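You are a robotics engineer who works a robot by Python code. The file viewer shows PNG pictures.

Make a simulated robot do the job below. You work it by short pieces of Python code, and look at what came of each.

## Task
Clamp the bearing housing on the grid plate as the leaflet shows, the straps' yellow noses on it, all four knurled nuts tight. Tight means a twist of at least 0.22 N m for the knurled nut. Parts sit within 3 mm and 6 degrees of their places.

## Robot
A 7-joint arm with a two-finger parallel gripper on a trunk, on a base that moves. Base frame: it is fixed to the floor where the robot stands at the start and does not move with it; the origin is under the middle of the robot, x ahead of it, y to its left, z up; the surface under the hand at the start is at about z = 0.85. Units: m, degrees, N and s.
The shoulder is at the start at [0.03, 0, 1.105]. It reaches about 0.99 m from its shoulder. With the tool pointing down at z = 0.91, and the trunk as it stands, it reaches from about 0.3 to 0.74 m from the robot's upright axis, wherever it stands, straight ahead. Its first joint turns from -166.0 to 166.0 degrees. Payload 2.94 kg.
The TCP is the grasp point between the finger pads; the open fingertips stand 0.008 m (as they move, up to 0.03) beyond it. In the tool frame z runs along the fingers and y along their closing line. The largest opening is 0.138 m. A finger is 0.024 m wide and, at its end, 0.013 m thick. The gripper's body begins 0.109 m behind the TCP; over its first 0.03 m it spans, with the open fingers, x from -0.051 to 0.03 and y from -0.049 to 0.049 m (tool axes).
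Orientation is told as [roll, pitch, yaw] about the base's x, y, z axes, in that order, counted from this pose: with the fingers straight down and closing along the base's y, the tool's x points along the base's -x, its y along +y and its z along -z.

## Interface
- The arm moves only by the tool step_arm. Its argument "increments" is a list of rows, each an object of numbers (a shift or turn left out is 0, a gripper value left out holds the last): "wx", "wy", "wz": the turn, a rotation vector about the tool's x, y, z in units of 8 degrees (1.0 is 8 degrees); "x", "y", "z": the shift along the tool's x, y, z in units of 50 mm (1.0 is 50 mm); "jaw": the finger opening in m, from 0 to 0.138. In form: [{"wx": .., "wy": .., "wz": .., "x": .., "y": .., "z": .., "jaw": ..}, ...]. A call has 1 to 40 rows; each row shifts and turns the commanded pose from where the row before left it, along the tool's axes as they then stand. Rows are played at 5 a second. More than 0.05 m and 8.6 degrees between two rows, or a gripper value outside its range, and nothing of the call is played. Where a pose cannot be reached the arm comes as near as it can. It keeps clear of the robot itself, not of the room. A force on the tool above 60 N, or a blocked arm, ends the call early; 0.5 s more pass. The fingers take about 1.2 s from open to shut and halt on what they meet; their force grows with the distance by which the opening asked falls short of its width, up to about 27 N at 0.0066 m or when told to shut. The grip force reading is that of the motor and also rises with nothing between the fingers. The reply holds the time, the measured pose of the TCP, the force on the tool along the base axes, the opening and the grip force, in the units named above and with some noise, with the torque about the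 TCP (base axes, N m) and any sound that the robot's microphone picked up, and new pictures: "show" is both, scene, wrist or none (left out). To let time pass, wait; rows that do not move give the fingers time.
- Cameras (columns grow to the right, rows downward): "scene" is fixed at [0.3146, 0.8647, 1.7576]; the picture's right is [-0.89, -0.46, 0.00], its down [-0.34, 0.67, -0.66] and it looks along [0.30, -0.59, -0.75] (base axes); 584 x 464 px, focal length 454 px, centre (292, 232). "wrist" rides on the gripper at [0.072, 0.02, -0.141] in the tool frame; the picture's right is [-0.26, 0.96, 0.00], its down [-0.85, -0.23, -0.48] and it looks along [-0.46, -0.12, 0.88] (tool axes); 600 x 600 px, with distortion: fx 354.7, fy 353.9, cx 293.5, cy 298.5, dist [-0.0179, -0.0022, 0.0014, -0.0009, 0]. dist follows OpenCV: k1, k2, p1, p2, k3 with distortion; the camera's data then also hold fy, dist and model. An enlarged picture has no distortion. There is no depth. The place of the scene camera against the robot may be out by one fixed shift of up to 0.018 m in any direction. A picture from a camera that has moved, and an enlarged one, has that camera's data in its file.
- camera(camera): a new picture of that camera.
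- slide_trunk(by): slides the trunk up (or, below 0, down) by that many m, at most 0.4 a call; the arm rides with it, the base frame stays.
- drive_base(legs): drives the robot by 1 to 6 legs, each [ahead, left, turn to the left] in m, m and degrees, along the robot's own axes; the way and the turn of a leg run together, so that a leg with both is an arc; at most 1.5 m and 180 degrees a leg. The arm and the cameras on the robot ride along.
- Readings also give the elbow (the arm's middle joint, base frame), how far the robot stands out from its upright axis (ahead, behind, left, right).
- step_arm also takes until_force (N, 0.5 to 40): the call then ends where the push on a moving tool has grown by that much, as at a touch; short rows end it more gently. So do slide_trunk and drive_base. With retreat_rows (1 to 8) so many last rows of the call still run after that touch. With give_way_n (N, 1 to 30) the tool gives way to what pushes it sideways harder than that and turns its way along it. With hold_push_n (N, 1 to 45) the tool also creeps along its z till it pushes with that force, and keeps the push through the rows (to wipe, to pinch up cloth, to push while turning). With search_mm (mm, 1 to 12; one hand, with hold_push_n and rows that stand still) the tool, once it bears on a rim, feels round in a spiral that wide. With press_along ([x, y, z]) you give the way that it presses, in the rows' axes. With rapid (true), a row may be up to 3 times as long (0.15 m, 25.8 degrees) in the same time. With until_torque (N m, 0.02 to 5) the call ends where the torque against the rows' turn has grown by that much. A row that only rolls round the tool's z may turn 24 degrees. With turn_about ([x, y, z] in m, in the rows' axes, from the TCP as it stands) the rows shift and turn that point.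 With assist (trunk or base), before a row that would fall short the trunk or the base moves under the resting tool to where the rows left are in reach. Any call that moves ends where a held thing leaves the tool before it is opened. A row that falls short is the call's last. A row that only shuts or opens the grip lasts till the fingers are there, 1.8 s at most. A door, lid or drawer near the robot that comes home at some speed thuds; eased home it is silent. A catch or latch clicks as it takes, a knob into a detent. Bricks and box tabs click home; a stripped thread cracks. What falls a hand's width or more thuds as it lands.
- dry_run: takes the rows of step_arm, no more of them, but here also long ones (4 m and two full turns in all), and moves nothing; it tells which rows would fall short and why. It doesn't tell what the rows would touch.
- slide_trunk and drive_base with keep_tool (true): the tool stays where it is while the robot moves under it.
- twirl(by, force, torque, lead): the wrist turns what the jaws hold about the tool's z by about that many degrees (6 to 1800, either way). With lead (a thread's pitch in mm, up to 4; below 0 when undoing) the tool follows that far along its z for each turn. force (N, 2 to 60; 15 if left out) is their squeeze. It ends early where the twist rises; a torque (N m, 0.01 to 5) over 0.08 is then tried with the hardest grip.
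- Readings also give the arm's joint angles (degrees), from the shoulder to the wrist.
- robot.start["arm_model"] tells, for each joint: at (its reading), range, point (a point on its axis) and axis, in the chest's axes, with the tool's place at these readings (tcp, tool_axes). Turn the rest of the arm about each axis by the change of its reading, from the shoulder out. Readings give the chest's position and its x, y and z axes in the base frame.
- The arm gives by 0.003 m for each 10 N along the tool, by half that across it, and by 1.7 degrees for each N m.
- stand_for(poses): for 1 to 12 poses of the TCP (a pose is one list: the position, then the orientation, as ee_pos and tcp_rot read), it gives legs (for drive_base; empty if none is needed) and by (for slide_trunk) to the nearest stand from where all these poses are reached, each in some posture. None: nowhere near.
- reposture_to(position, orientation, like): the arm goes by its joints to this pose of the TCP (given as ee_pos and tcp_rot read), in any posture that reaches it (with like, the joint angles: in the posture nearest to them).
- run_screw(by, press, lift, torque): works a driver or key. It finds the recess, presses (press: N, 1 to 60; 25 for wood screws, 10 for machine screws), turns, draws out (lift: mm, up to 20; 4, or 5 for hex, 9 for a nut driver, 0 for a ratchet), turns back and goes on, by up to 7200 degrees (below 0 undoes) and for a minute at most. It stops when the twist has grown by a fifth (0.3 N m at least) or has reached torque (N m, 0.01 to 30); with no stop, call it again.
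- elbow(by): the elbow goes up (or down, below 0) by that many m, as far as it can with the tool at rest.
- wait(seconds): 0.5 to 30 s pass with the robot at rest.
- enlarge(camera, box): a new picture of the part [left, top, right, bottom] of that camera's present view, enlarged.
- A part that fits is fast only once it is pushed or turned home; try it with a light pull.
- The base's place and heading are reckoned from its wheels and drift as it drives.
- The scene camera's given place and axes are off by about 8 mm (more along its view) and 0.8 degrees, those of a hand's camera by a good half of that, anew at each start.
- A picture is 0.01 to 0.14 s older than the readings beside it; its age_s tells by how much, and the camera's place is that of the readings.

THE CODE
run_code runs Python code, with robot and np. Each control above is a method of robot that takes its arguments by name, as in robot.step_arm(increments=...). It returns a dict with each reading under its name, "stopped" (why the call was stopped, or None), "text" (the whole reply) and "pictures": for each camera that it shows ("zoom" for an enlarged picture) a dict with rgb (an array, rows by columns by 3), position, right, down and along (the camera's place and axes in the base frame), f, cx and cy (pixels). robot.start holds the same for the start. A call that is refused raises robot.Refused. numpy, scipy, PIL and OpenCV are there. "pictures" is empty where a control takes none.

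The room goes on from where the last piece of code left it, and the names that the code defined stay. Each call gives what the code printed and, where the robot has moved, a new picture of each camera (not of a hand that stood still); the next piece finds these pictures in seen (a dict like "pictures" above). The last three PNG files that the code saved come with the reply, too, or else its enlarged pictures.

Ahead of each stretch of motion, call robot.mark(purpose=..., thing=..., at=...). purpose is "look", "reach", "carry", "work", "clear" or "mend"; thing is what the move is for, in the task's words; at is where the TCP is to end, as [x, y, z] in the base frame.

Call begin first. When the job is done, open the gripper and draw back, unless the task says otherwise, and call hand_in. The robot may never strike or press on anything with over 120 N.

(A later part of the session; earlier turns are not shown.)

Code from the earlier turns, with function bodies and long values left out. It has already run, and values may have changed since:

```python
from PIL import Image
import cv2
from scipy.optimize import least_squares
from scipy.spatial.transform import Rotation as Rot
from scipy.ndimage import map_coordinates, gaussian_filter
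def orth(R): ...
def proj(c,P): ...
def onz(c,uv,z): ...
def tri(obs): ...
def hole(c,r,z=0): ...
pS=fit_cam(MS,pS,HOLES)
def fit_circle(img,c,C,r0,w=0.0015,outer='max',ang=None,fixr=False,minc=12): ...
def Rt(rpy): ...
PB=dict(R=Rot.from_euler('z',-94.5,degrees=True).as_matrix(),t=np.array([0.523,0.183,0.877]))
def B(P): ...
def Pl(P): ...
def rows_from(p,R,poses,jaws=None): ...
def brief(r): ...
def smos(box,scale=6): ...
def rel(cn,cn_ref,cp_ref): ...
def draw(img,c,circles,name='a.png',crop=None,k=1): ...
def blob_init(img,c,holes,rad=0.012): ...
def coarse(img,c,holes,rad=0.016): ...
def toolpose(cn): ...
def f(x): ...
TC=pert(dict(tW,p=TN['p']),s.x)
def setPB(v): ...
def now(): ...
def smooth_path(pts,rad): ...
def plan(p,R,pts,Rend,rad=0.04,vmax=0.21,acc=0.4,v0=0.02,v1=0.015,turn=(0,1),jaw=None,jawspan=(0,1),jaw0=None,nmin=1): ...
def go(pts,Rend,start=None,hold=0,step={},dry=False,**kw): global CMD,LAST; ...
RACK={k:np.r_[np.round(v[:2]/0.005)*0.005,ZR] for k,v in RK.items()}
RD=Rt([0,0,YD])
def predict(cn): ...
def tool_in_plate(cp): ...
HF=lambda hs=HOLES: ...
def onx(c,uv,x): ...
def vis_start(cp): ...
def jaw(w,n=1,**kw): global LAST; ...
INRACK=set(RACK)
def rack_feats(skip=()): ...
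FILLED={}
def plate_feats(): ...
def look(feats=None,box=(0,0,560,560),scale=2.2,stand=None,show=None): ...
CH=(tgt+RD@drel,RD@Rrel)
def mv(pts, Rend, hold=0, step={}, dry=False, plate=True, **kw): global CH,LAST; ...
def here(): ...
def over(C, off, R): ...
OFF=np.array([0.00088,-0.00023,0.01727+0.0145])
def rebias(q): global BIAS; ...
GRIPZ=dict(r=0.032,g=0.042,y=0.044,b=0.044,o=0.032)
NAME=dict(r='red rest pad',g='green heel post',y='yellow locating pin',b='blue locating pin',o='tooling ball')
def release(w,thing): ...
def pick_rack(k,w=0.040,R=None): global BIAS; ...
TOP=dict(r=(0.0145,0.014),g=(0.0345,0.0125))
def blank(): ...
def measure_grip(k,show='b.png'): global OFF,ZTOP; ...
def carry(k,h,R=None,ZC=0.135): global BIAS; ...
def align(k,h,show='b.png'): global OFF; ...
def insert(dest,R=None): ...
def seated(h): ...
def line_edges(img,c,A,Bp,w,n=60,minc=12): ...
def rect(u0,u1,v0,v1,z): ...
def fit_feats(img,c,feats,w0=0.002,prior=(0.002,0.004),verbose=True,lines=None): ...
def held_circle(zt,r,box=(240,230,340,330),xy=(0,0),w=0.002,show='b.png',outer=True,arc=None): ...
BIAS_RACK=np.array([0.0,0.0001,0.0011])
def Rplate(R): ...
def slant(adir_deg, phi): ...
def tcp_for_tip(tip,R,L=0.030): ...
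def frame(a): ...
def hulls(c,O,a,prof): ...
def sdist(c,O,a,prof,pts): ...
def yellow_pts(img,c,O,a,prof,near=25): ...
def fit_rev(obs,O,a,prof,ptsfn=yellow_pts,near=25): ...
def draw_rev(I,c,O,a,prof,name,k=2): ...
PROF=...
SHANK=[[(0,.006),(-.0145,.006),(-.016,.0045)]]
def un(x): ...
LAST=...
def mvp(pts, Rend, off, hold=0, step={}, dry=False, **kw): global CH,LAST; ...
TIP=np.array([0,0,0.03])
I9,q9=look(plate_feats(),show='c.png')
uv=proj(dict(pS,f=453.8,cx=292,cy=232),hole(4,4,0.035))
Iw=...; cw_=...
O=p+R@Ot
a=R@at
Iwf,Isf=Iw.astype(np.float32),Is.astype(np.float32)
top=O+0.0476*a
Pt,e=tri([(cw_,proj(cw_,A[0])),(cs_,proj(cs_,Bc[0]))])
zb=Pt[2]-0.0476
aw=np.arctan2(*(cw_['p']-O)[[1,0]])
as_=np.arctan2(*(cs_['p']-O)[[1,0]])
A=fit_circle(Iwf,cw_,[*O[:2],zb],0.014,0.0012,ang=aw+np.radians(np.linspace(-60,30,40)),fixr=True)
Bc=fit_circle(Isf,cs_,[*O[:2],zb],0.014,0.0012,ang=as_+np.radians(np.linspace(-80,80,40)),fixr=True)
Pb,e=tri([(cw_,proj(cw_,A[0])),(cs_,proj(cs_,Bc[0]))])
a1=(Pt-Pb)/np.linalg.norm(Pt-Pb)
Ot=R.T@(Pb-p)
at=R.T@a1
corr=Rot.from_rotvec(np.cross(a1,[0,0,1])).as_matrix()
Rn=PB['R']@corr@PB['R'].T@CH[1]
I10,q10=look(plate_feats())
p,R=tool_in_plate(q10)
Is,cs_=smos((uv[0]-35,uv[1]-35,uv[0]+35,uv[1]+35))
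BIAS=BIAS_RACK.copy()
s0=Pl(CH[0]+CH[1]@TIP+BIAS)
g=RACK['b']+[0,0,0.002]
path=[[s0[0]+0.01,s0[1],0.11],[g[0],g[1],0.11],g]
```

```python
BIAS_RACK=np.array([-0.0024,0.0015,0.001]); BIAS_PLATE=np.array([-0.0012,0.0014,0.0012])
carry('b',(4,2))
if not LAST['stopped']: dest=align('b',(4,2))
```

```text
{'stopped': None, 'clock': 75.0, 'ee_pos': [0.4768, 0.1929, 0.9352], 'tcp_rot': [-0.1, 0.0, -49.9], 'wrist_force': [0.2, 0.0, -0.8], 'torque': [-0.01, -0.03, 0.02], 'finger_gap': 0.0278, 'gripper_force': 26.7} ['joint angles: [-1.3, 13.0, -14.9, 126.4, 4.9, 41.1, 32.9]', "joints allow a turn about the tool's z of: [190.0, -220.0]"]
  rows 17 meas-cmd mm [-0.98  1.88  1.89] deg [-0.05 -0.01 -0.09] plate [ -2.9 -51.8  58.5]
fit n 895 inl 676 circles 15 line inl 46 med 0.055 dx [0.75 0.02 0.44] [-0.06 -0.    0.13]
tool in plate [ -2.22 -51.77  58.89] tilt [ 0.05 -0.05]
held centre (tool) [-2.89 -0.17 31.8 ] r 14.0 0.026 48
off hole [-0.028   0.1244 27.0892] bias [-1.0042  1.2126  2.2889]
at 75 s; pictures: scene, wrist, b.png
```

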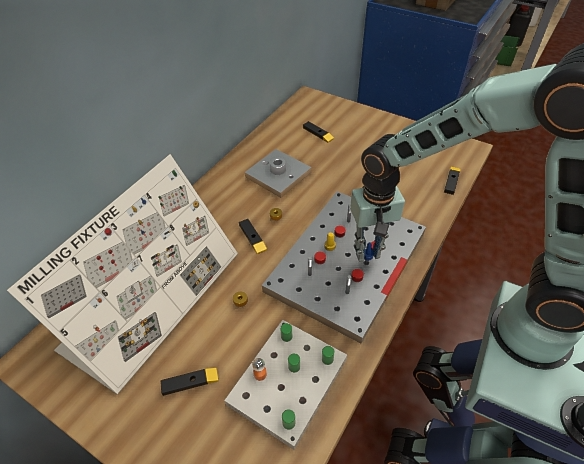

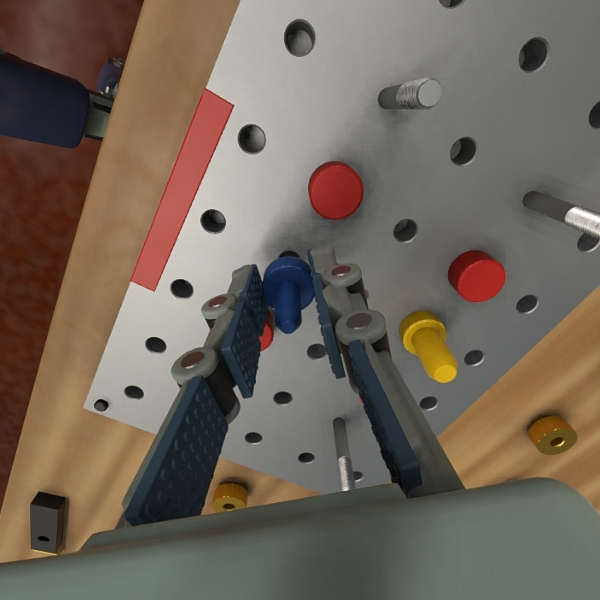

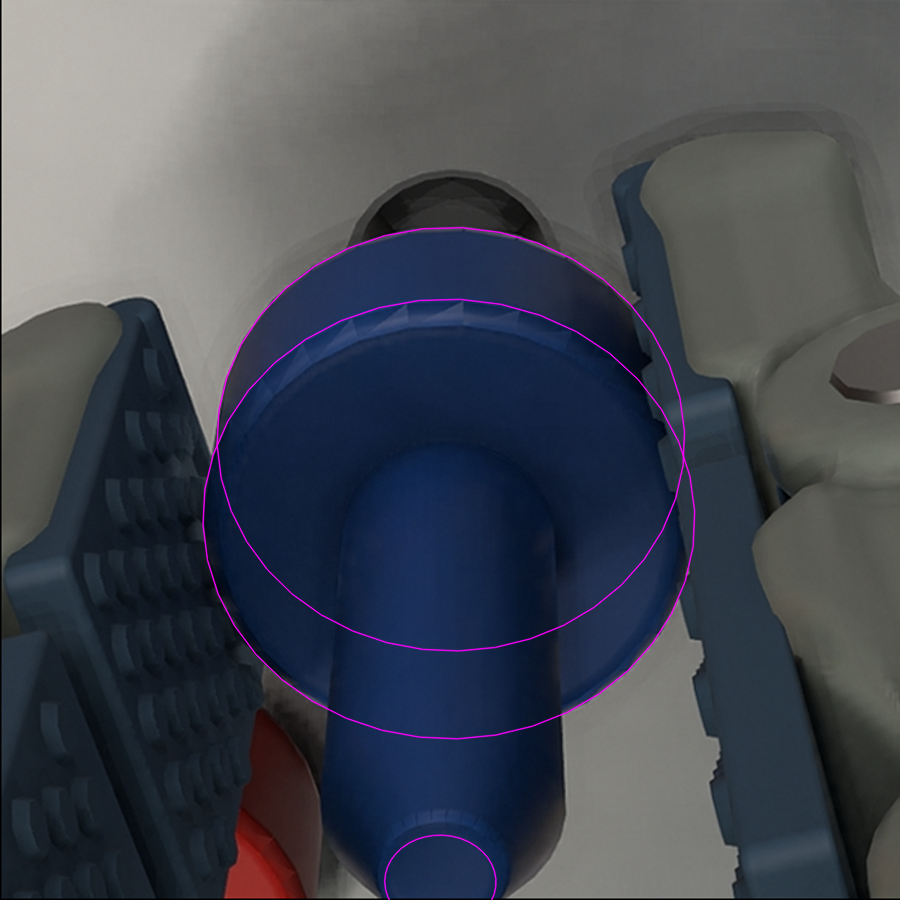

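```python
def fetch(k,h,w=0.038,dia=0.025):
    global dest
    pick_rack(k,w=w)
    if abs(LAST['finger_gap']-dia)>0.002: print('bad grip'); return False
    measure_grip(k); carry(k,h)
    if LAST['stopped']: return False
    dest=align(k,h); return True
def finish(k,h,w=0.038):
    insert(dest)
    if seated(h): FILLED[h]=k; release(w,NAME[k[0]]); return True
    return False
if finish('b',(4,2),0.040):
    HARC=False; HEXTRA=[(-0.0345,0.0125)]
    fetch('g1',(7,4))
```

```text
{'stopped': None, 'clock': 76.7, 'ee_pos': [0.4754, 0.1945, 0.9076], 'tcp_rot': [-0.1, 0.1, -50.0], 'wrist_force': [-2.3, 0.0, 7.8], 'torque': [0.0, 0.04, -0.05], 'finger_gap': 0.0278, 'gripper_force': 27.1} ['mean force: [-1.96, 0.36, 7.05]', 'joint angles: [-0.5, 16.6, -14.2, 127.6, 6.6, 36.7, 31.5]', "joints allow a turn about the tool's z of: [190.0, -270.0]"]
  rows 8 meas-cmd mm [-1.5   1.28  5.01] deg [-0.05  0.12 -0.12] plate [ -2.2 -52.4  32.5]
fit n 296 inl 258 circles 6 line inl 6 med 0.038 dx [-0.34 -0.05 -0.73] [-0.01  0.03  0.14]
tool in plate [ -2.72 -52.3   31.74] tilt [ 0.03 -0.12]
seat error [-0.5415 -0.4471 -0.0668]
{'stopped': None, 'clock': 77.7, 'ee_pos': [0.4754, 0.1945, 0.9077], 'tcp_rot': [-0.1, 0.0, -49.9], 'wrist_force': [-0.2, 0.0, 0.3], 'torque': [-0.01, -0.02, 0.02], 'finger_gap': 0.0401, 'gripper_force': 0.1} ['mean force: [-0.41, 0.08, 0.1]', 'joint angles: [-0.5, 16.4, -14.2, 127.7, 6.6, 36.6, 31.5]', "joints allow a turn about the tool's z of: [190.0, -270.0]"]
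{'stopped': None, 'clock': 80.8, 'ee_pos': [0.5615, 0.4514, 0.9151], 'tcp_rot': [-0.1, 0.1, -50.0], 'wrist_force': [-0.5, 0.0, 0.1], 'torque': [0.03, -0.03, 0.02], 'finger_gap': 0.0377, 'gripper_force': 0.1} ['joint angles: [-23.9, 28.7, -2.6, 105.2, 1.8, 46.3, 70.3]', "joints allow a turn about the tool's z of: [150.0, -290.0]"]
  rows 13 meas-cmd mm [-0.37  1.97  1.01] deg [ 0.07  0.23 -0.14] plate [-265.6   12.    38. ]
{'stopped': None, 'clock': 81.5, 'ee_pos': [0.5613, 0.4514, 0.9153], 'tcp_rot': [-0.1, 0.1, -50.0], 'wrist_force': [0.5, -0.7, -1.0], 'torque': [-0.02, 0.04, 0.02], 'finger_gap': 0.0252, 'gripper_force': 26.8} ['mean force: [0.11, -0.36, -0.01]', 'joint angles: [-23.9, 28.6, -2.6, 105.2, 1.8, 46.3, 70.3]', "joints allow a turn about the tool's z of: [150.0, -290.0]"]
fit n 950 inl 597 circles 9 line inl 160 med 0.089 dx [ 0.15 -0.93  0.36] [ 0.1  -0.01  0.08]
tool in plate [-265.45   11.15   38.56] tilt [-0.02 -0.15]
expected [ 0.4756 -1.1236  8.0635] bias [-1.2129  1.8531  1.5607]
held centre (tool) [ 0.35 -0.25  8.06] r 12.57 0.116 48
{'stopped': None, 'clock': 85.1, 'ee_pos': [0.5658, 0.0339, 0.9449], 'tcp_rot': [-0.1, 0.1, -50.0], 'wrist_force': [0.0, -0.5, -1.8], 'torque': [-0.01, -0.02, -0.01], 'finger_gap': 0.025, 'gripper_force': 26.8} ['joint angles: [16.6, 30.5, -15.1, 97.2, 9.4, 53.6, 14.6]', "joints allow a turn about the tool's z of: [190.0, -240.0]"]
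  rows 17 meas-cmd mm [-0.53  1.55  1.88] deg [-0.03  0.03 -0.11] plate [149.9  51.1  69.2]
fit n 588 inl 498 circles 10 line inl 64 med 0.04 dx [-0.17  0.38  0.01] [-0.11  0.07  0.06]
tool in plate [149.5   51.25  69.1 ] tilt [-0.03 -0.14]
held centre (tool) [ 0.37 -0.34  8.06] r 12.54 0.148 48
off hole [-0.5494  0.6484 26.5387] bias [-0.3249  1.9009  1.7374]
at 85 s; pictures: scene, wrist, b.png
```

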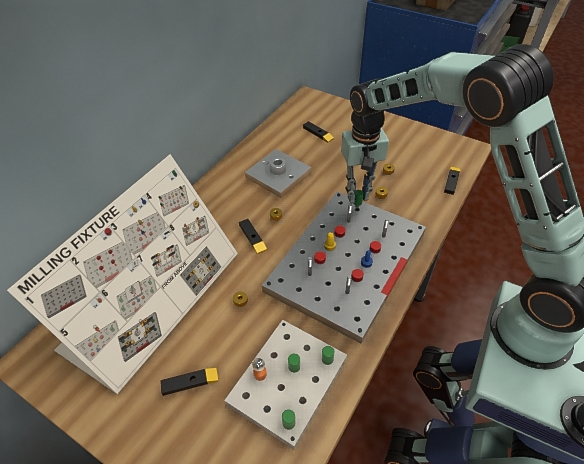

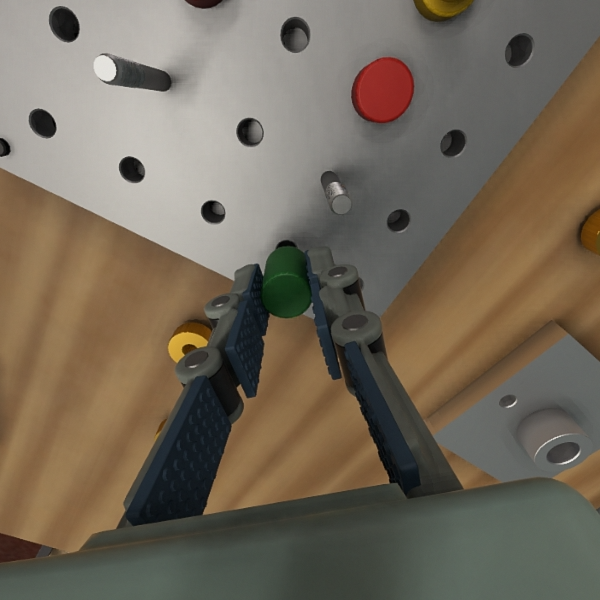

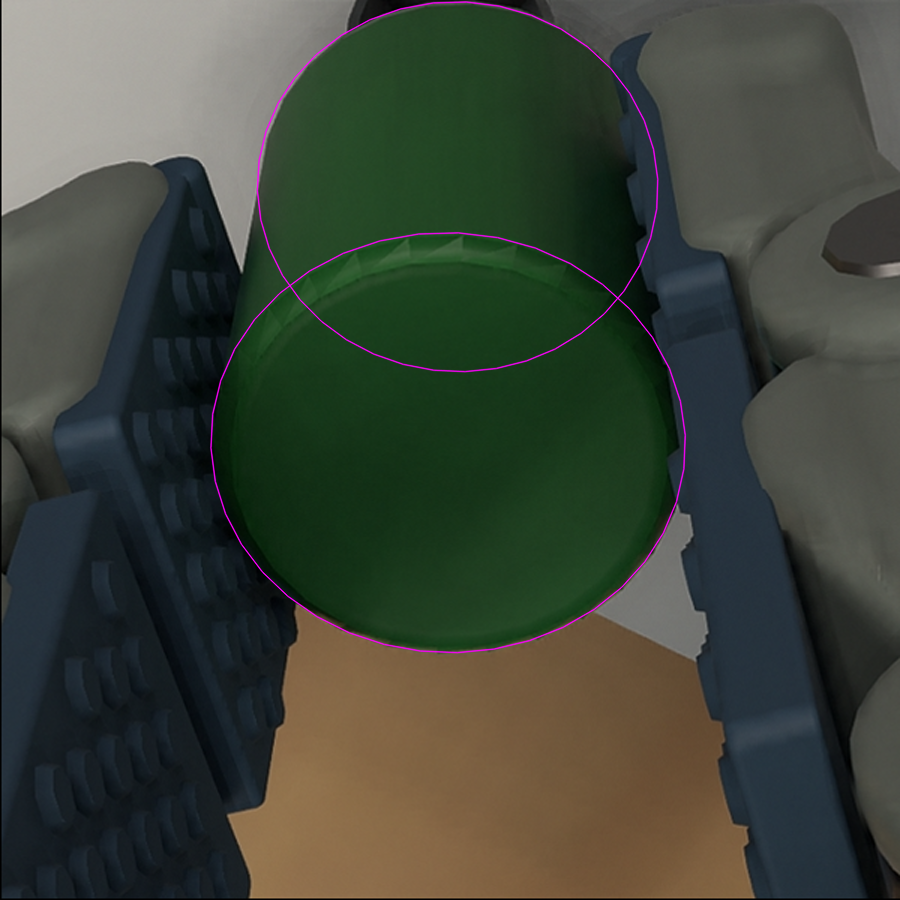

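```python
BIAS_RACK=np.array([-0.002,0.0017,0.0012]); BIAS_PLATE=np.array([-0.0008,0.0015,0.0017])
if finish('g1',(7,4)): fetch('g3',(7,2))
```

```text
{'stopped': None, 'clock': 86.9, 'ee_pos': [0.5639, 0.0333, 0.918], 'tcp_rot': [-0.1, 0.1, -50.0], 'wrist_force': [-1.2, 1.0, 4.8], 'torque': [0.0, 0.07, -0.01], 'finger_gap': 0.0252, 'gripper_force': 27.4} ['mean force: [-0.89, 0.7, 3.91]', 'joint angles: [17.1, 32.8, -14.6, 98.5, 10.1, 50.1, 14.0]', "joints allow a turn about the tool's z of: [200.0, -240.0]"]
  rows 8 meas-cmd mm [-1.72  2.91  2.77] deg [ 0.03  0.16 -0.08] plate [149.2  49.1  41.6]
fit n 368 inl 317 circles 6 line inl 30 med 0.037 dx [0.84 1.02 0.96] [-0.02  0.02  0.03]
tool in plate [149.93  50.12  42.52] tilt [-0.04 -0.19]
seat error [-0.1231 -0.5177 -0.0445]
{'stopped': None, 'clock': 87.9, 'ee_pos': [0.5639, 0.0333, 0.918], 'tcp_rot': [-0.1, 0.1, -50.0], 'wrist_force': [-0.3, 0.7, -0.2], 'torque': [0.02, 0.02, 0.01], 'finger_gap': 0.0378, 'gripper_force': 0.1} ['mean force: [0.05, -0.24, 0.23]', 'joint angles: [17.1, 32.7, -14.6, 98.6, 10.1, 50.1, 14.0]', "joints allow a turn about the tool's z of: [200.0, -240.0]"]
{'stopped': None, 'clock': 91.7, 'ee_pos': [0.4618, 0.4593, 0.914], 'tcp_rot': [-0.1, 0.1, -50.0], 'wrist_force': [0.2, -0.4, -0.1], 'torque': [-0.03, 0.03, -0.03], 'finger_gap': 0.0378, 'gripper_force': 0.0} ['joint angles: [-26.2, 18.1, 2.5, 122.8, -1.1, 39.2, 79.5]', "joints allow a turn about the tool's z of: [150.0, -310.0]"]
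  rows 17 meas-cmd mm [-0.56  1.67  0.63] deg [ 0.04  0.25 -0.2 ] plate [-265.1  -88.6   37.4]
{'stopped': None, 'clock': 92.5, 'ee_pos': [0.4617, 0.4591, 0.9142], 'tcp_rot': [-0.1, 0.1, -50.0], 'wrist_force': [0.4, 0.5, 0.2], 'torque': [0.0, 0.0, 0.0], 'finger_gap': 0.0251, 'gripper_force': 26.5} ['mean force: [-0.22, -0.23, 0.1]', 'joint angles: [-26.2, 18.1, 2.5, 122.9, -1.1, 39.1, 79.5]', "joints allow a turn about the tool's z of: [150.0, -310.0]"]
fit n 746 inl 378 circles 6 line inl 105 med 0.147 dx [ 0.14 -0.86  1.11] [0.03 0.14 0.1 ]
tool in plate [-265.24  -89.3    38.57] tilt [-0.2  -0.18]
expected [ 0.2833 -0.6678  8.0686] bias [-1.2832  1.8811  1.7674]
held centre (tool) [-0.11 -0.3   8.07] r 12.62 0.081 48
{'stopped': None, 'clock': 96.1, 'ee_pos': [0.466, 0.0424, 0.9444], 'tcp_rot': [-0.1, 0.0, -50.2], 'wrist_force': [-0.6, -0.9, -1.2], 'torque': [0.0, -0.01, 0.0], 'finger_gap': 0.0249, 'gripper_force': 27.0} ['joint angles: [13.6, 19.4, -22.9, 116.3, 10.2, 46.4, 7.5]', "joints allow a turn about the tool's z of: [210.0, -240.0]"]
  rows 17 meas-cmd mm [-0.68  1.74  1.23] deg [ 0.05  0.12 -0.13] plate [149.5 -49.8  68.1]
fit n 629 inl 459 circles 8 line inl 64 med 0.053 dx [0.22 1.09 0.49] [-0.06 -0.03  0.05]
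tool in plate [149.73 -48.76  68.59] tilt [-0.01 -0.19]
held centre (tool) [-0.1  -0.3   8.07] r 12.56 0.089 48
off hole [ 0.0038  0.9581 26.0203] bias [0.3004 1.3905 1.7196]
at 96 s; pictures: scene, wrist, b.png
```

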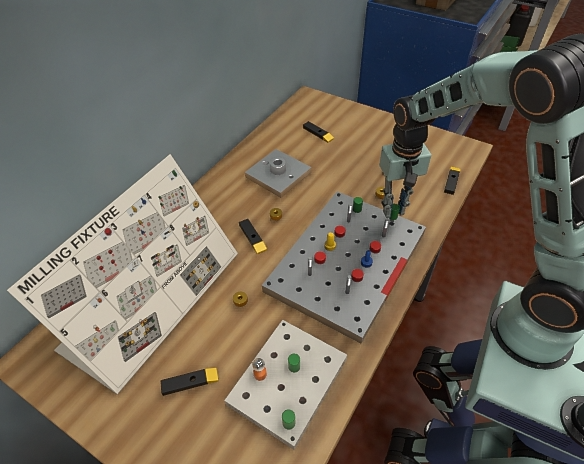

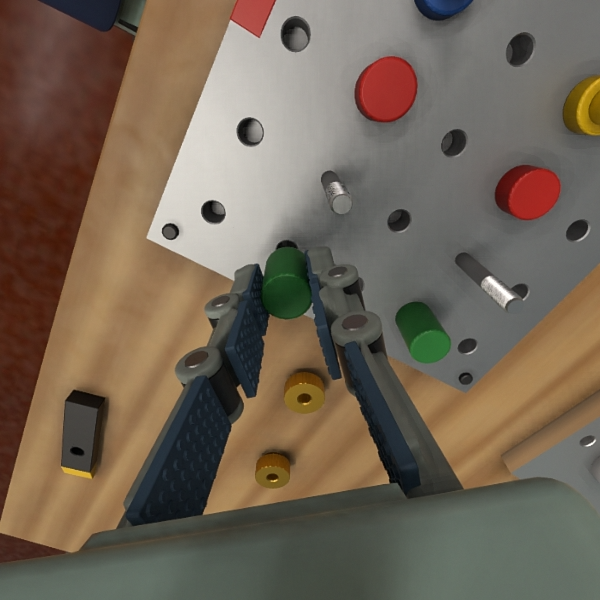

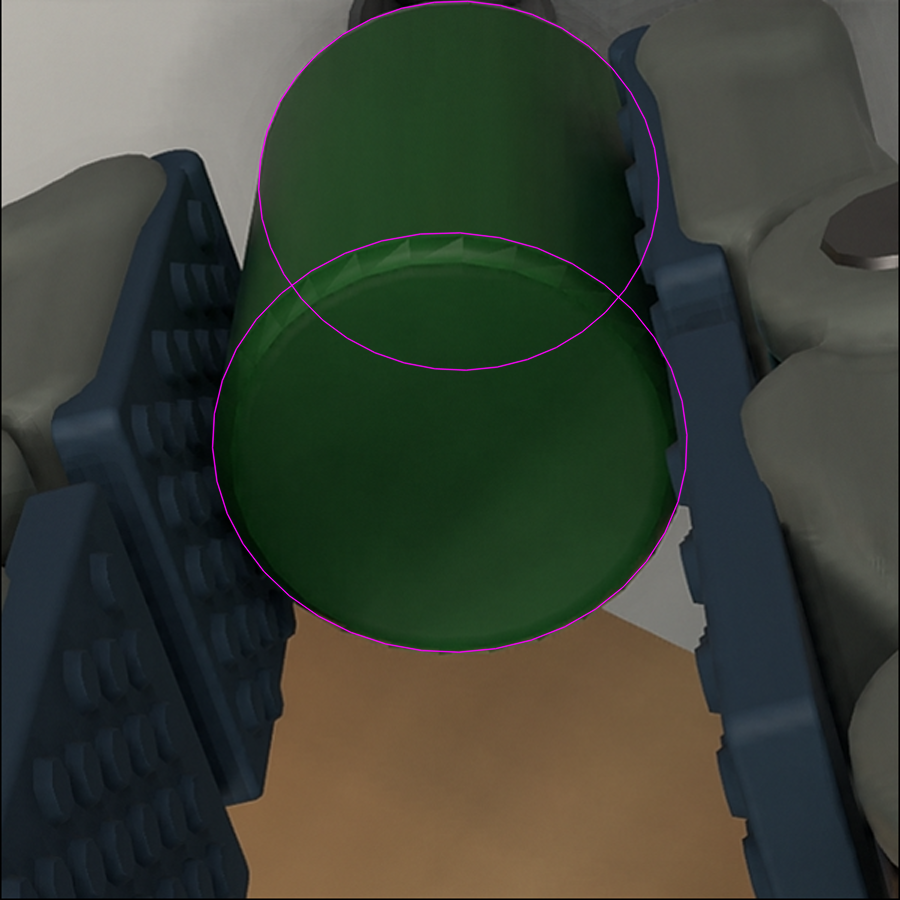

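```python
def align(k,h,show='b.png'):
    global OFF
    I,q=look(); ht,r=TOP[k[0]]
    uv=proj(dict(p=TC['p'],R=TC['R'],f=354.7,cx=293.5,cy=298.5),OFF-[0,0,ht])
    C,_=held_circle(ZTOP,r,box=(uv[0]-50,uv[1]-50,uv[0]+50,uv[1]+50),xy=OFF[:2],show=show); OFF=C+[0,0,ht]
    p,R=rebias(q); print('off hole',(p+R@OFF-hole(*h))*1e3,'bias',BIAS*1e3)
    return hole(*h)-R@OFF
def seated(h):
    I,q=look(); p,R=tool_in_plate(q); e=(p+R@OFF-hole(*h))*1e3; print('seat error',e)
    return abs(e[2])<0.8 and np.hypot(*e[:2])<1.8 and not LAST['stopped']
BIAS_RACK=np.array([-0.0014,0.0018,0.0015]); BIAS_PLATE=np.array([-0.0007,0.0016,0.0017])
if finish('g3',(7,2)): fetch('g2',(1,4))
```

```text
{'stopped': None, 'clock': 97.9, 'ee_pos': [0.4654, 0.0409, 0.918], 'tcp_rot': [-0.1, 0.0, -50.2], 'wrist_force': [-0.5, -1.1, 3.9], 'torque': [0.0, 0.03, -0.01], 'finger_gap': 0.0253, 'gripper_force': 26.6} ['mean force: [-0.63, -0.01, 3.95]', 'joint angles: [14.6, 22.2, -21.9, 117.5, 11.9, 42.4, 6.1]', "joints allow a turn about the tool's z of: [210.0, -240.0]"]
  rows 8 meas-cmd mm [-0.29  1.36  3.08] deg [ 0.01  0.16 -0.11] plate [149.8 -50.3  41.9]
fit n 538 inl 405 circles 7 line inl 67 med 0.055 dx [-0.26  0.8   0.01] [0.06 0.04 0.03]
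tool in plate [149.43 -49.34  41.93] tilt [-0.03 -0.1 ]
seat error [-0.3099  0.4454 -0.6408]
{'stopped': None, 'clock': 98.9, 'ee_pos': [0.4654, 0.041, 0.918], 'tcp_rot': [-0.1, 0.0, -50.2], 'wrist_force': [1.2, -0.2, -0.2], 'torque': [0.01, 0.0, 0.01], 'finger_gap': 0.0381, 'gripper_force': 0.0} ['mean force: [-0.21, -0.39, 0.16]', 'joint angles: [14.6, 22.2, -21.9, 117.6, 11.9, 42.4, 6.1]', "joints allow a turn about the tool's z of: [210.0, -240.0]"]
{'stopped': None, 'clock': 102.7, 'ee_pos': [0.5149, 0.5057, 0.9141], 'tcp_rot': [-0.2, 0.0, -50.2], 'wrist_force': [0.5, -1.1, 1.1], 'torque': [0.0, 0.01, 0.03], 'finger_gap': 0.0381, 'gripper_force': 0.2} ['joint angles: [-30.3, 26.6, -0.1, 108.9, 0.1, 44.7, 80.1]', "joints allow a turn about the tool's z of: [140.0, -300.0]"]
  rows 17 meas-cmd mm [0.8  1.64 1.63] deg [-0.04  0.26 -0.21] plate [-315.   -37.8   38.1]
{'stopped': None, 'clock': 103.4, 'ee_pos': [0.5162, 0.5035, 0.9144], 'tcp_rot': [-0.2, 0.0, -50.2], 'wrist_force': [0.4, 0.1, 0.7], 'torque': [-0.02, 0.0, -0.02], 'finger_gap': 0.0251, 'gripper_force': 26.3} ['mean force: [0.1, 0.01, -0.28]', 'joint angles: [-30.3, 26.5, -0.1, 108.8, 0.1, 44.8, 80.1]', "joints allow a turn about the tool's z of: [140.0, -300.0]"]
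fit n 1043 inl 553 circles 9 line inl 205 med 0.135 dx [0.85 1.01 1.2 ] [-0.11  0.05 -0.  ]
tool in plate [-315.27  -38.54   38.82] tilt [ 0.02 -0.2 ]
expected [ 0.8184 -1.2092  8.3219] bias [0.0816 1.9496 2.3168]
held centre (tool) [ 0.63 -0.33  8.32] r 12.6 0.068 48
{'stopped': 'stopped in row 9: the held thing left the tool; the commanded pose is now the measured one', 'clock': 105.5, 'ee_pos': [0.5736, 0.3746, 1.0185], 'tcp_rot': [-0.1, 0.2, -50.0], 'wrist_force': [0.1, -0.6, -0.9], 'torque': [0.04, 0.03, 0.02], 'finger_gap': 0.0001, 'gripper_force': 20.8} ['joint angles: [-16.7, 18.7, -5.1, 101.1, 2.0, 60.5, 60.9]', "joints allow a turn about the tool's z of: [120.0, -280.0]", 'stopped in row 9: the held thing left the tool; the commanded pose is now the measured one']
STOPPED clock: 105.5
ee_pos: [0.5736, 0.3746, 1.0185]
tcp_rot: [-0.1, 0.2, -50.0]
wrist_force: [0.1, -0.6, -0.9]
torque: [0.04, 0.03, 0.02]
finger_gap: 0.0001
gripper_force: 20.8
joint angles: [-16.7, 18.7, -5.1, 101.1, 2.0, 60.5, 60.9]
elbow: [0.2601, 0.3104, 1.434]
joints allow a turn about the tool's z of: [120.0, -280.0]
trunk travel left (down, up): [-0.325, 0.129]
robot x, y, heading: [0.0891, 0.2729, -0.3]
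stands out: [0.542, 0.283, 0.283, 0.283]
chest position: [0.0867, 0.2727, 1.1036]
chest axes: [[1.0, -0.0014, 0.0001], [0.0014, 1.0, 0.0001], [-0.0001, -0.0001, 1.0]]
stopped in row 9: the held thing left the tool; the commanded pose is now the measured one
  rows 12 meas-cmd mm [0.08 1.95 2.32] deg [0. 0. 0.] plate [-190.5   29.7  143.1]
at 106 s; pictures: scene, wrist, b.png
```

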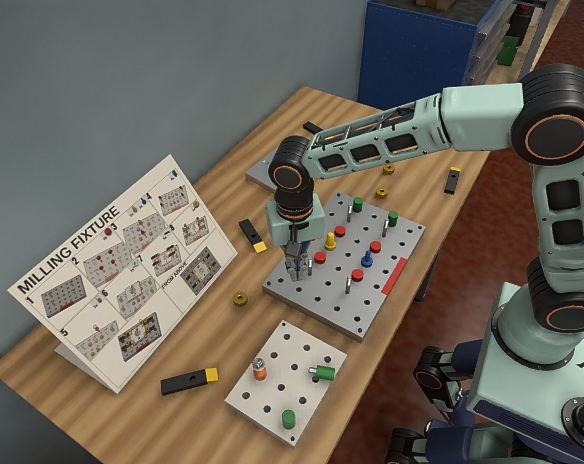

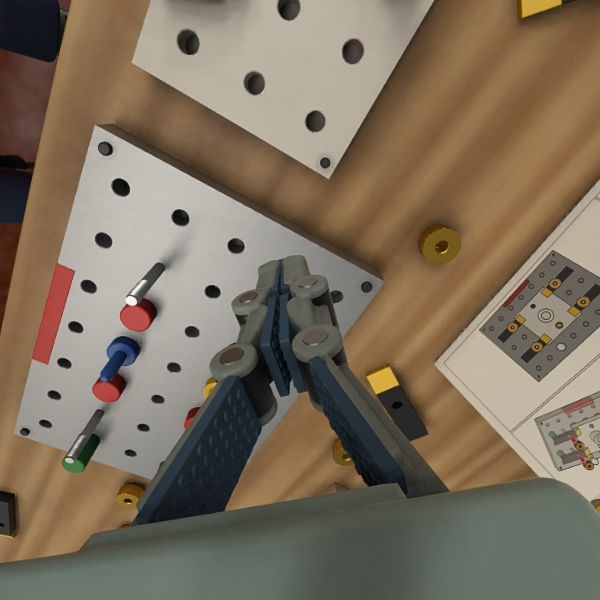

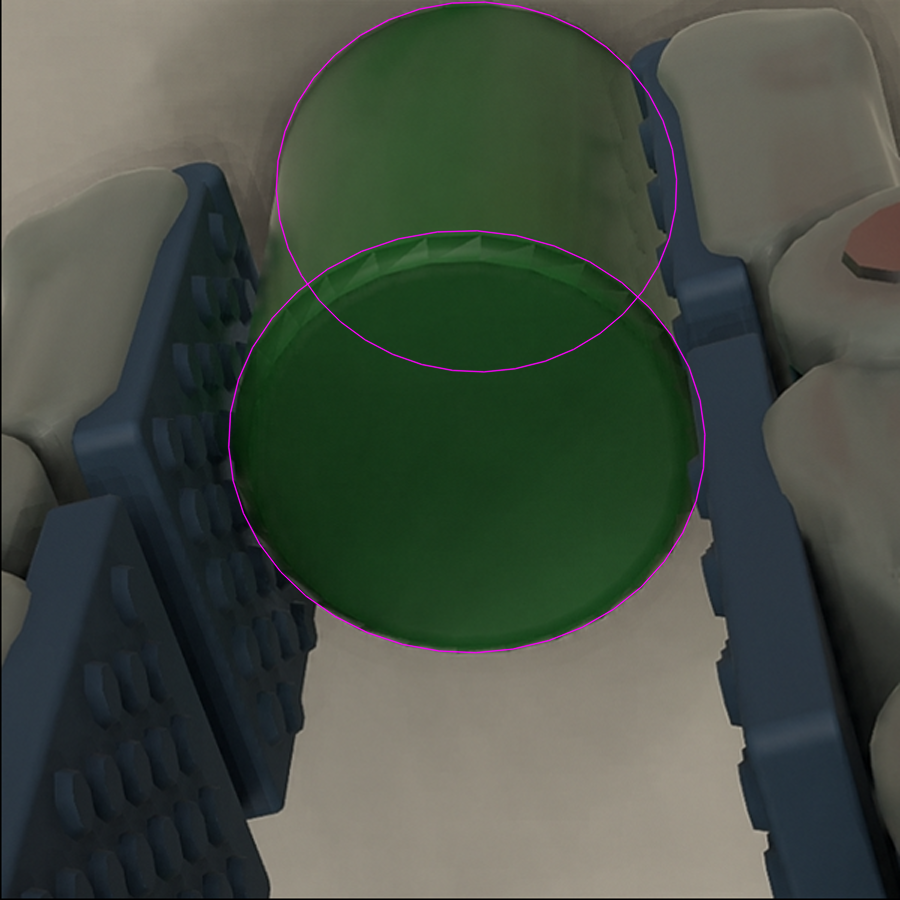

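```python
INRACK.discard('g2')
I11,q11=look(); rebias(q11); print(BIAS*1e3)
Is,cs_=smos((280,335,377,412)); Image.fromarray(Is).resize((1455,1155),Image.BICUBIC).save('a.png')
```

```text
fit n 1476 inl 889 circles 16 line inl 245 med 0.104 dx [-2.48 -1.46  1.14] [-0.   -0.01  0.12]
tool in plate [-193.06   28.43  144.28] tilt [-0.07 -0.17]
[-1.0129  4.5775  3.4692]
at 106 s; pictures: a.png
```

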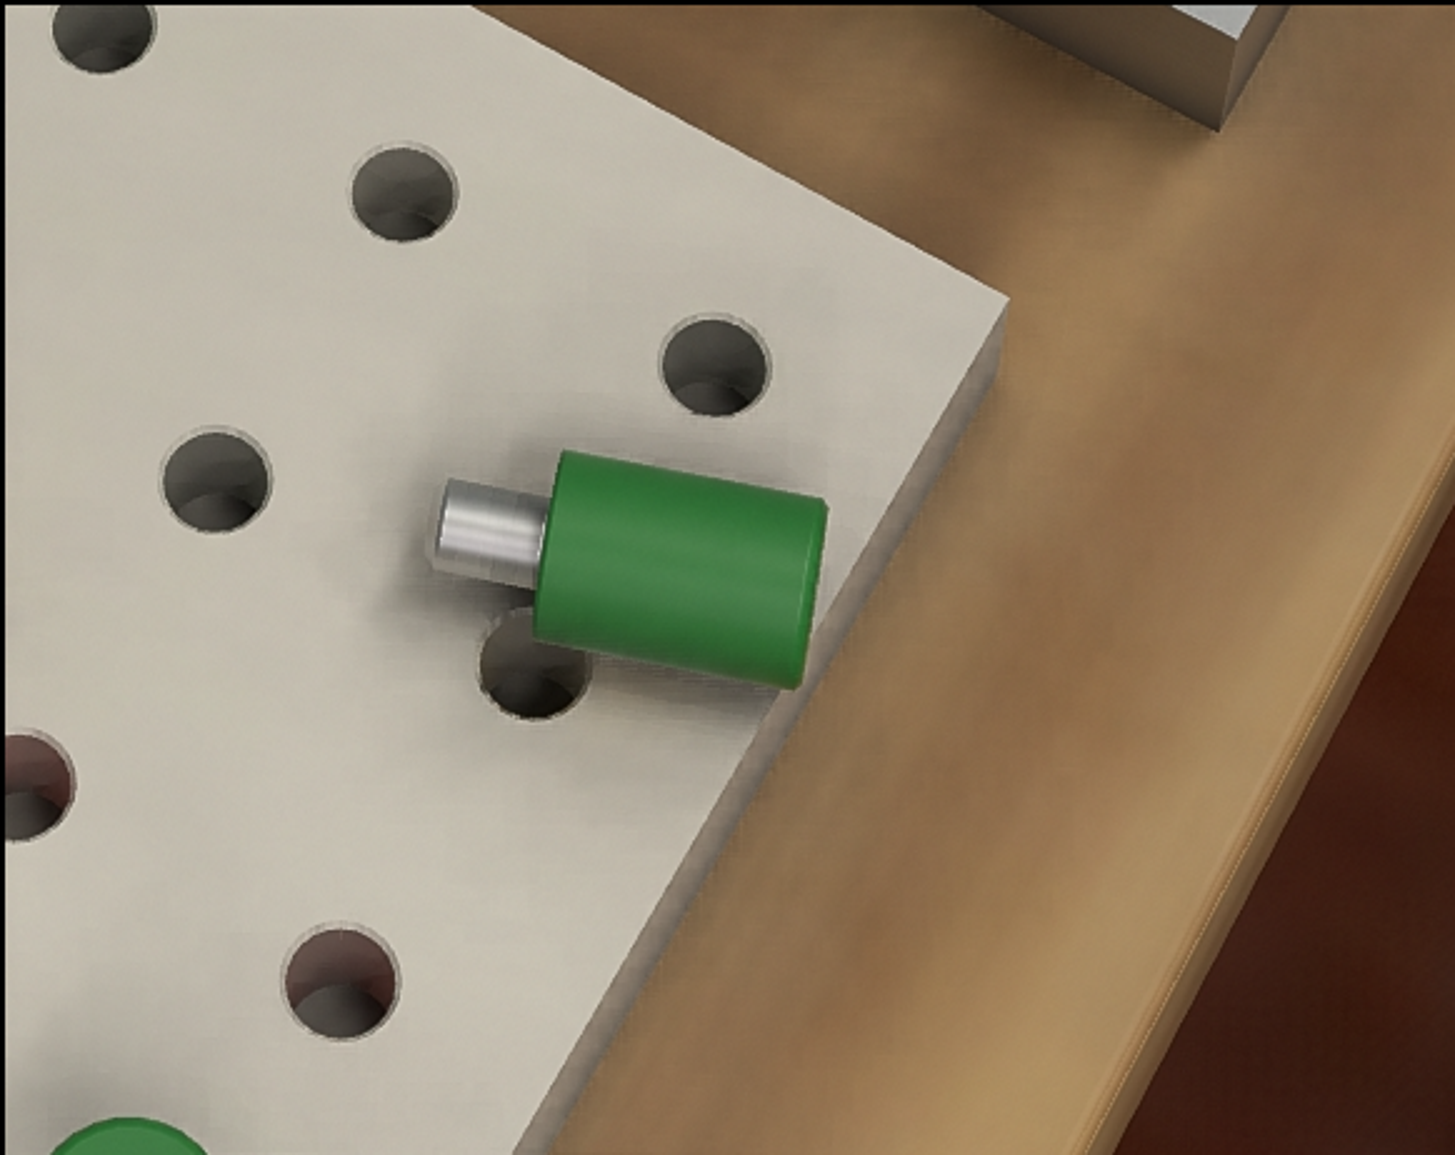

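```python
PROF['g']=[[(0,.0125),(.034,.0125),(.035,.0115)]]
def green_pts(img,c,O,a,prof,near=25):
    im=gaussian_filter(img.astype(np.float32),[0.8,0.8,0]); s=(im[...,1]-np.maximum(im[...,0],im[...,2]))/(im[...,1]+8)
    m=(s>0.17).astype(np.uint8)
    cs,_=cv2.findContours(cv2.resize(m,None,fx=2,fy=2,interpolation=cv2.INTER_NEAREST),cv2.RETR_LIST,cv2.CHAIN_APPROX_NONE)
    pts=(np.vstack([k[:,0] for k in cs if len(k)>150])[::4]+0.5)/2
    return pts[abs(sdist(c,O,a,prof,pts))<near]
b0=onz(cs_,np.array([548,545])/2.5,0.0085); t0=onz(cs_,np.array([812,594])/2.5,0.0085); print(b0*1e3,t0*1e3)
def un(x): return np.array([x[0],x[1],0.0085]),-np.array([np.cos(x[2]),np.sin(x[2]),0])
x=np.array([b0[0],b0[1],np.arctan2(*(b0-t0)[[1,0]])]); P=green_pts(Is,cs_,*un(x),PROF['g'],10)
s=least_squares(lambda x:sdist(cs_,*un(x),PROF['g'],P),x,loss='cauchy',f_scale=0.5,x_scale=[1e-3,1e-3,0.02]); Op,ap=un(s.x); adir=np.degrees(s.x[2]); print(Op*1e3,adir,np.median(abs(s.fun)))
draw_rev(Is,cs_,Op,ap,PROF['g']+SHANK,'a.png')
for phi in (45,52):
  Rg=slant(adir,phi); zg=PB['R'].T@Rg[:,2]; tipg=Op+0.012*ap; tipg[2]=0.0075; G=tcp_for_tip(tipg,Rg)
  for beta in (adir,135,160,180):
    Ri=slant(beta,phi-90); zi=PB['R'].T@Ri[:,2]; Ins=hole(1,4,0.012)-0.03*zi
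    seq=[(B(G-0.05*zg+[0,0,0.03]),Rg),(B(G),Rg),(B(G+[0,0,0.1]),Rg),(B(Ins+[0,0,0.1]),Ri),(B(Ins),Ri)]
    print(phi,beta,robot.dry_run(increments=rows_from(*CH,seq))['text'][:260])
```

```text
[-304.5915  -86.        8.5   ] [-292.2579 -119.2672    8.5   ]
[-303.6861  -86.029     8.5   ] 107.84971565255417 0.8609929239307945
45 107.84971565255417 would fall short: row 1, 2, 3, 4, 5 (row 1: joint 4 at its end (1 is at the shoulder); short by 0.055 m and 20.0 degrees; another posture of the arm reaches the last pose; with assist the robot looks for a place from which the rows are in reach)
45 135 would fall short: row 1, 2, 3 (row 1: joint 4 at its end (1 is at the shoulder); short by 0.055 m and 20.0 degrees; another posture of the arm reaches the last pose; with assist the robot looks for a place from which the rows are in reach)
45 160 would fall short: row 1, 2, 3 (row 1: joint 4 at its end (1 is at the shoulder); short by 0.055 m and 20.0 degrees; another posture of the arm reaches the last pose; with assist the robot looks for a place from which the rows are in reach)
45 180 would fall short: row 1, 2, 3, 4 (row 1: joint 4 at its end (1 is at the shoulder); short by 0.055 m and 20.0 degrees; another posture of the arm reaches the last pose; with assist the robot looks for a place from which the rows are in reach)
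52 107.84971565255417 would fall short: row 1, 2, 3, 4 (row 1: joint 4 at its end (1 is at the shoulder); short by 0.074 m and 28.0 degrees; another posture of the arm reaches the last pose; with assist the robot looks for a place from which the rows are in reach)
52 135 would fall short: row 1, 2, 3, 4 (row 1: joint 4 at its end (1 is at the shoulder); short by 0.074 m and 28.0 degrees; another posture of the arm reaches the last pose; with assist the robot looks for a place from which the rows are in reach)
52 160 would fall short: row 1, 2, 3, 4 (row 1: joint 4 at its end (1 is at the shoulder); short by 0.074 m and 28.0 degrees; another posture of the arm reaches the last pose; with assist the robot looks for a place from which the rows are in reach)
52 180 would fall short: row 1, 2, 3, 4 (row 1: joint 4 at its end (1 is at the shoulder); short by 0.074 m and 28.0 degrees; another posture of the arm reaches the last pose; with assist the robot looks for a place from which the rows are in reach)
at 106 s; pictures: scene, wrist, a.png
```

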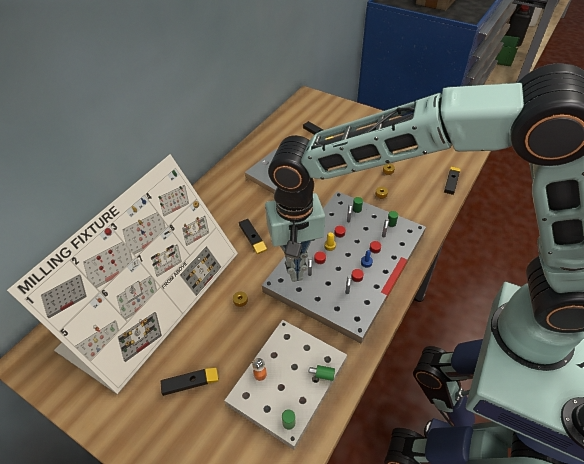

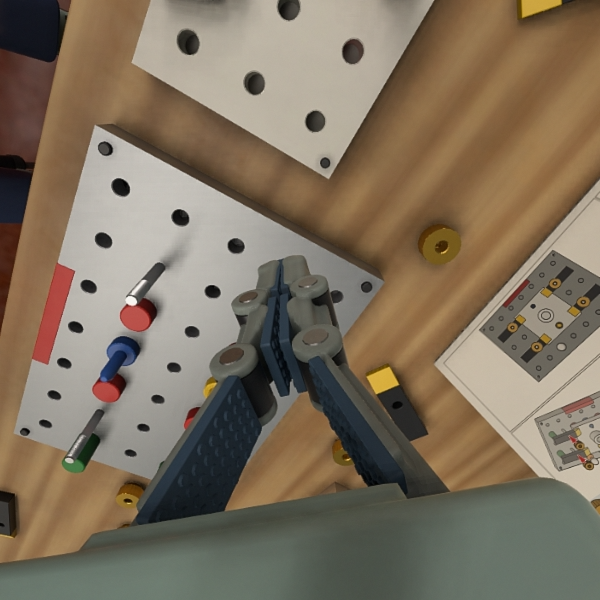

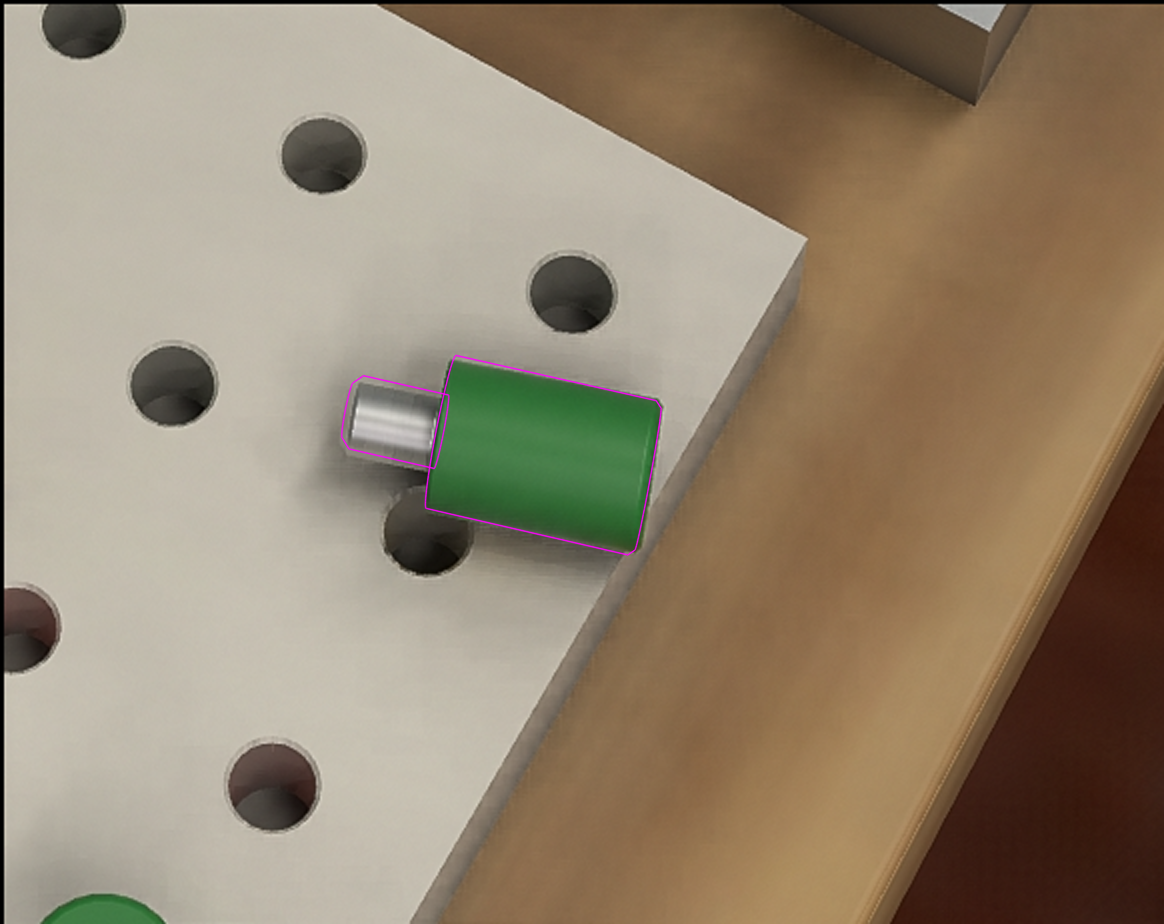

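```python
print('table leg foot',onz(pS,(np.array([1257,895])/3-[150,80])*6,-0.877))
print('robot in plate',Pl([0.0875,0.2728,0.877]))
tgtB=B([0.22,-0.355,0]); print(tgtB)
# forward kinematics of the arm model, to check reach from another stand offline
AM=robot.start['arm_model']
def fk(q):
    T=np.eye(4)
    for a0,pt,ax,qq in zip(AM['at'],AM['point'],AM['axis'],q):
        Rj=Rot.from_rotvec(np.radians(qq-a0)*np.array(ax)/np.linalg.norm(ax)).as_matrix(); M=np.eye(4); M[:3,:3]=Rj; M[:3,3]=np.array(pt)-Rj@np.array(pt); T=T@M
    return T[:3,:3]@np.array(AM['tcp'])+T[:3,3],T[:3,:3]@orth(np.array(AM['tool_axes']).T)
rg=np.array(AM['range'])
def ik(p,R,chest,q0):
    f=lambda q:np.r_[(fk(q)[0]+chest-p)*1000,np.degrees(Rot.from_matrix(fk(q)[1]@R.T).as_rotvec())*5,(q-q0)*0.003,q[2]*0.005]
    s=least_squares(f,np.clip(q0,rg[:,0]+1,rg[:,1]-1),bounds=(rg[:,0],rg[:,1])); return s.x,np.linalg.norm(s.fun[:6])
for dz in (0,0.06):
  chest=np.array([tgtB[0],tgtB[1],1.104+dz]); q=np.array([-50,25,0,100,0,55,90.])
  Rg=slant(adir,45); G=tcp_for_tip(tipg,Rg)
  L=[('pick',G,Rg),('lift',G+[0,0,0.1],Rg)]+[('ins%d'%b,tcp_for_tip(hole(1,4,z),slant(b,-45)),slant(b,-45)) for b in (90,75) for z in (0.1,0.012)]
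  L+=[('g4',RACK['g4']+[0,0,z],RD) for z in (0.14,0.04)]+[('ball',RACK['o']+[0,0,z],RD) for z in (0.14,0.03)]+[('hous',np.array([.186,.326,z]),Rt([0,0,0])) for z in (0.02,0.15)]+[('A',np.array([.423,.33,z]),Rt([0,0,0])) for z in (0.0,0.12)]+[('st62',np.array([.1,-.05,z]),Rt([0,0,0])) for z in (0.06,0.14)]
  for nm,P,Rr in L:
    q,e=ik(B(P),Rr,chest,q); print(dz,nm,np.round(q),round(e,1))
```

```text
table leg foot [ 0.5952 -0.1248 -0.877 ]
robot in plate [-0.0485 -0.4461  0.    ]
[ 0.1557 -0.0024  0.877 ]
0 pick [-84.  36.  -2. 112. -75.  42. 133.] 0.0
0 lift [-82.  24.   1. 110. -64.  48. 115.] 0.0
0 ins90 [-18.  68.  33.  35.   0. 115.  46.] 1.6
0 ins90 [-23.  72.  13.  38.  13. 108.  36.] 0.0
0 ins75 [-21.  56.   5.  53.  27. 104.  43.] 0.0
0 ins75 [-23.  63.   2.  56.  28.  96.  38.] 0.0
0 g4 [-67.  58.  -6.  34.   5.  88. 113.] 0.0
0 g4 [-66.  60.  -3.  46.   2.  73. 114.] 0.0
0 ball [-56.  57.  -1.  36.   1.  87. 105.] 0.0
0 ball [-55.  60.  -0.  48.   0.  71. 105.] 0.0
0 hous [ 4. 56.  4. 58. -3. 67. -0.] 0.0
0 hous [ 3. 51.  2. 46. -1. 83. -2.] 0.0
0 A [ 22.  66.   1.  42.  -1.  73. -22.] 0.0
0 A [ 22.  63.   0.  27.  -0.  90. -22.] 0.0
0 st62 [-11.   3.   8. 138.  -1.  39.  19.] 0.0
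0 st62 [-15.  -6.   3. 132.   0.  54.  18.] 0.0
0.06 pick [-84.  44.  -2. 111. -83.  40. 143.] 0.0
0.06 lift [-82.  31.   1. 112. -71.  45. 126.] 0.0
0.06 ins90 [-21.  70.  19.  37.   9. 110.  39.] 0.0
0.06 ins90 [-25.  78.   7.  36.  17. 105.  33.] 0.0
0.06 ins75 [-22.  60.   3.  55.  27.  98.  40.] 0.0
0.06 ins75 [-23.  69.   1.  54.  28.  93.  36.] 0.0
0.06 g4 [-67.  59.  -7.  43.   6.  78. 112.] 0.0
0.06 g4 [-66.  64.  -3.  49.   3.  67. 113.] 0.0
0.06 ball [-56.  58.  -1.  45.   1.  78. 105.] 0.0
0.06 ball [-56.  64.  -1.  50.   1.  65. 105.] 0.0
0.06 hous [ 4. 61.  5. 59. -5. 61.  0.] 0.0
0.06 hous [ 3. 52.  2. 53. -2. 75. -1.] 0.0
0.06 A [ 23.  70.   1.  42.  -1.  67. -22.] 0.0
0.06 A [ 22.  63.   0.  37.  -0.  80. -22.] 0.0
0.06 st62 [-15.  13.   4. 141.  -2.  26.  20.] 0.0
0.06 st62 [-17.   0.   2. 137.  -0.  43.  18.] 0.0
at 106 s; pictures: none, as the robot has not moved
```

```python
robot.mark(purpose='mend',thing='dropped green heel post (stand that reaches it)',at=now()[0].tolist())
LAST=robot.drive_base(legs=[[0.069,-0.275,0]],keep_tool=True); print(LAST['text'])
```

```text
clock: 111.7
ee_pos: [0.5743, 0.37, 1.0194]
tcp_rot: [-0.1, 0.2, -50.2]
wrist_force: [0.2, 0.7, -0.3]
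torque: [0.02, -0.03, 0.0]
finger_gap: 0.0001
gripper_force: 20.7
joint angles: [-42.5, 29.5, 2.3, 84.3, -0.9, 66.3, 94.9]
elbow: [0.3405, 0.1366, 1.401]
trunk travel left (down, up): [-0.325, 0.129]
robot x, y, heading: [0.1548, -0.0087, -0.0]
stands out: [0.473, 0.283, 0.468, 0.283]
chest position: [0.1581, -0.0056, 1.1045]
chest axes: [[1.0, -0.0029, -0.0001], [0.0029, 1.0, -0.0002], [0.0001, 0.0002, 1.0]]
at 112 s; pictures: scene, wrist
```

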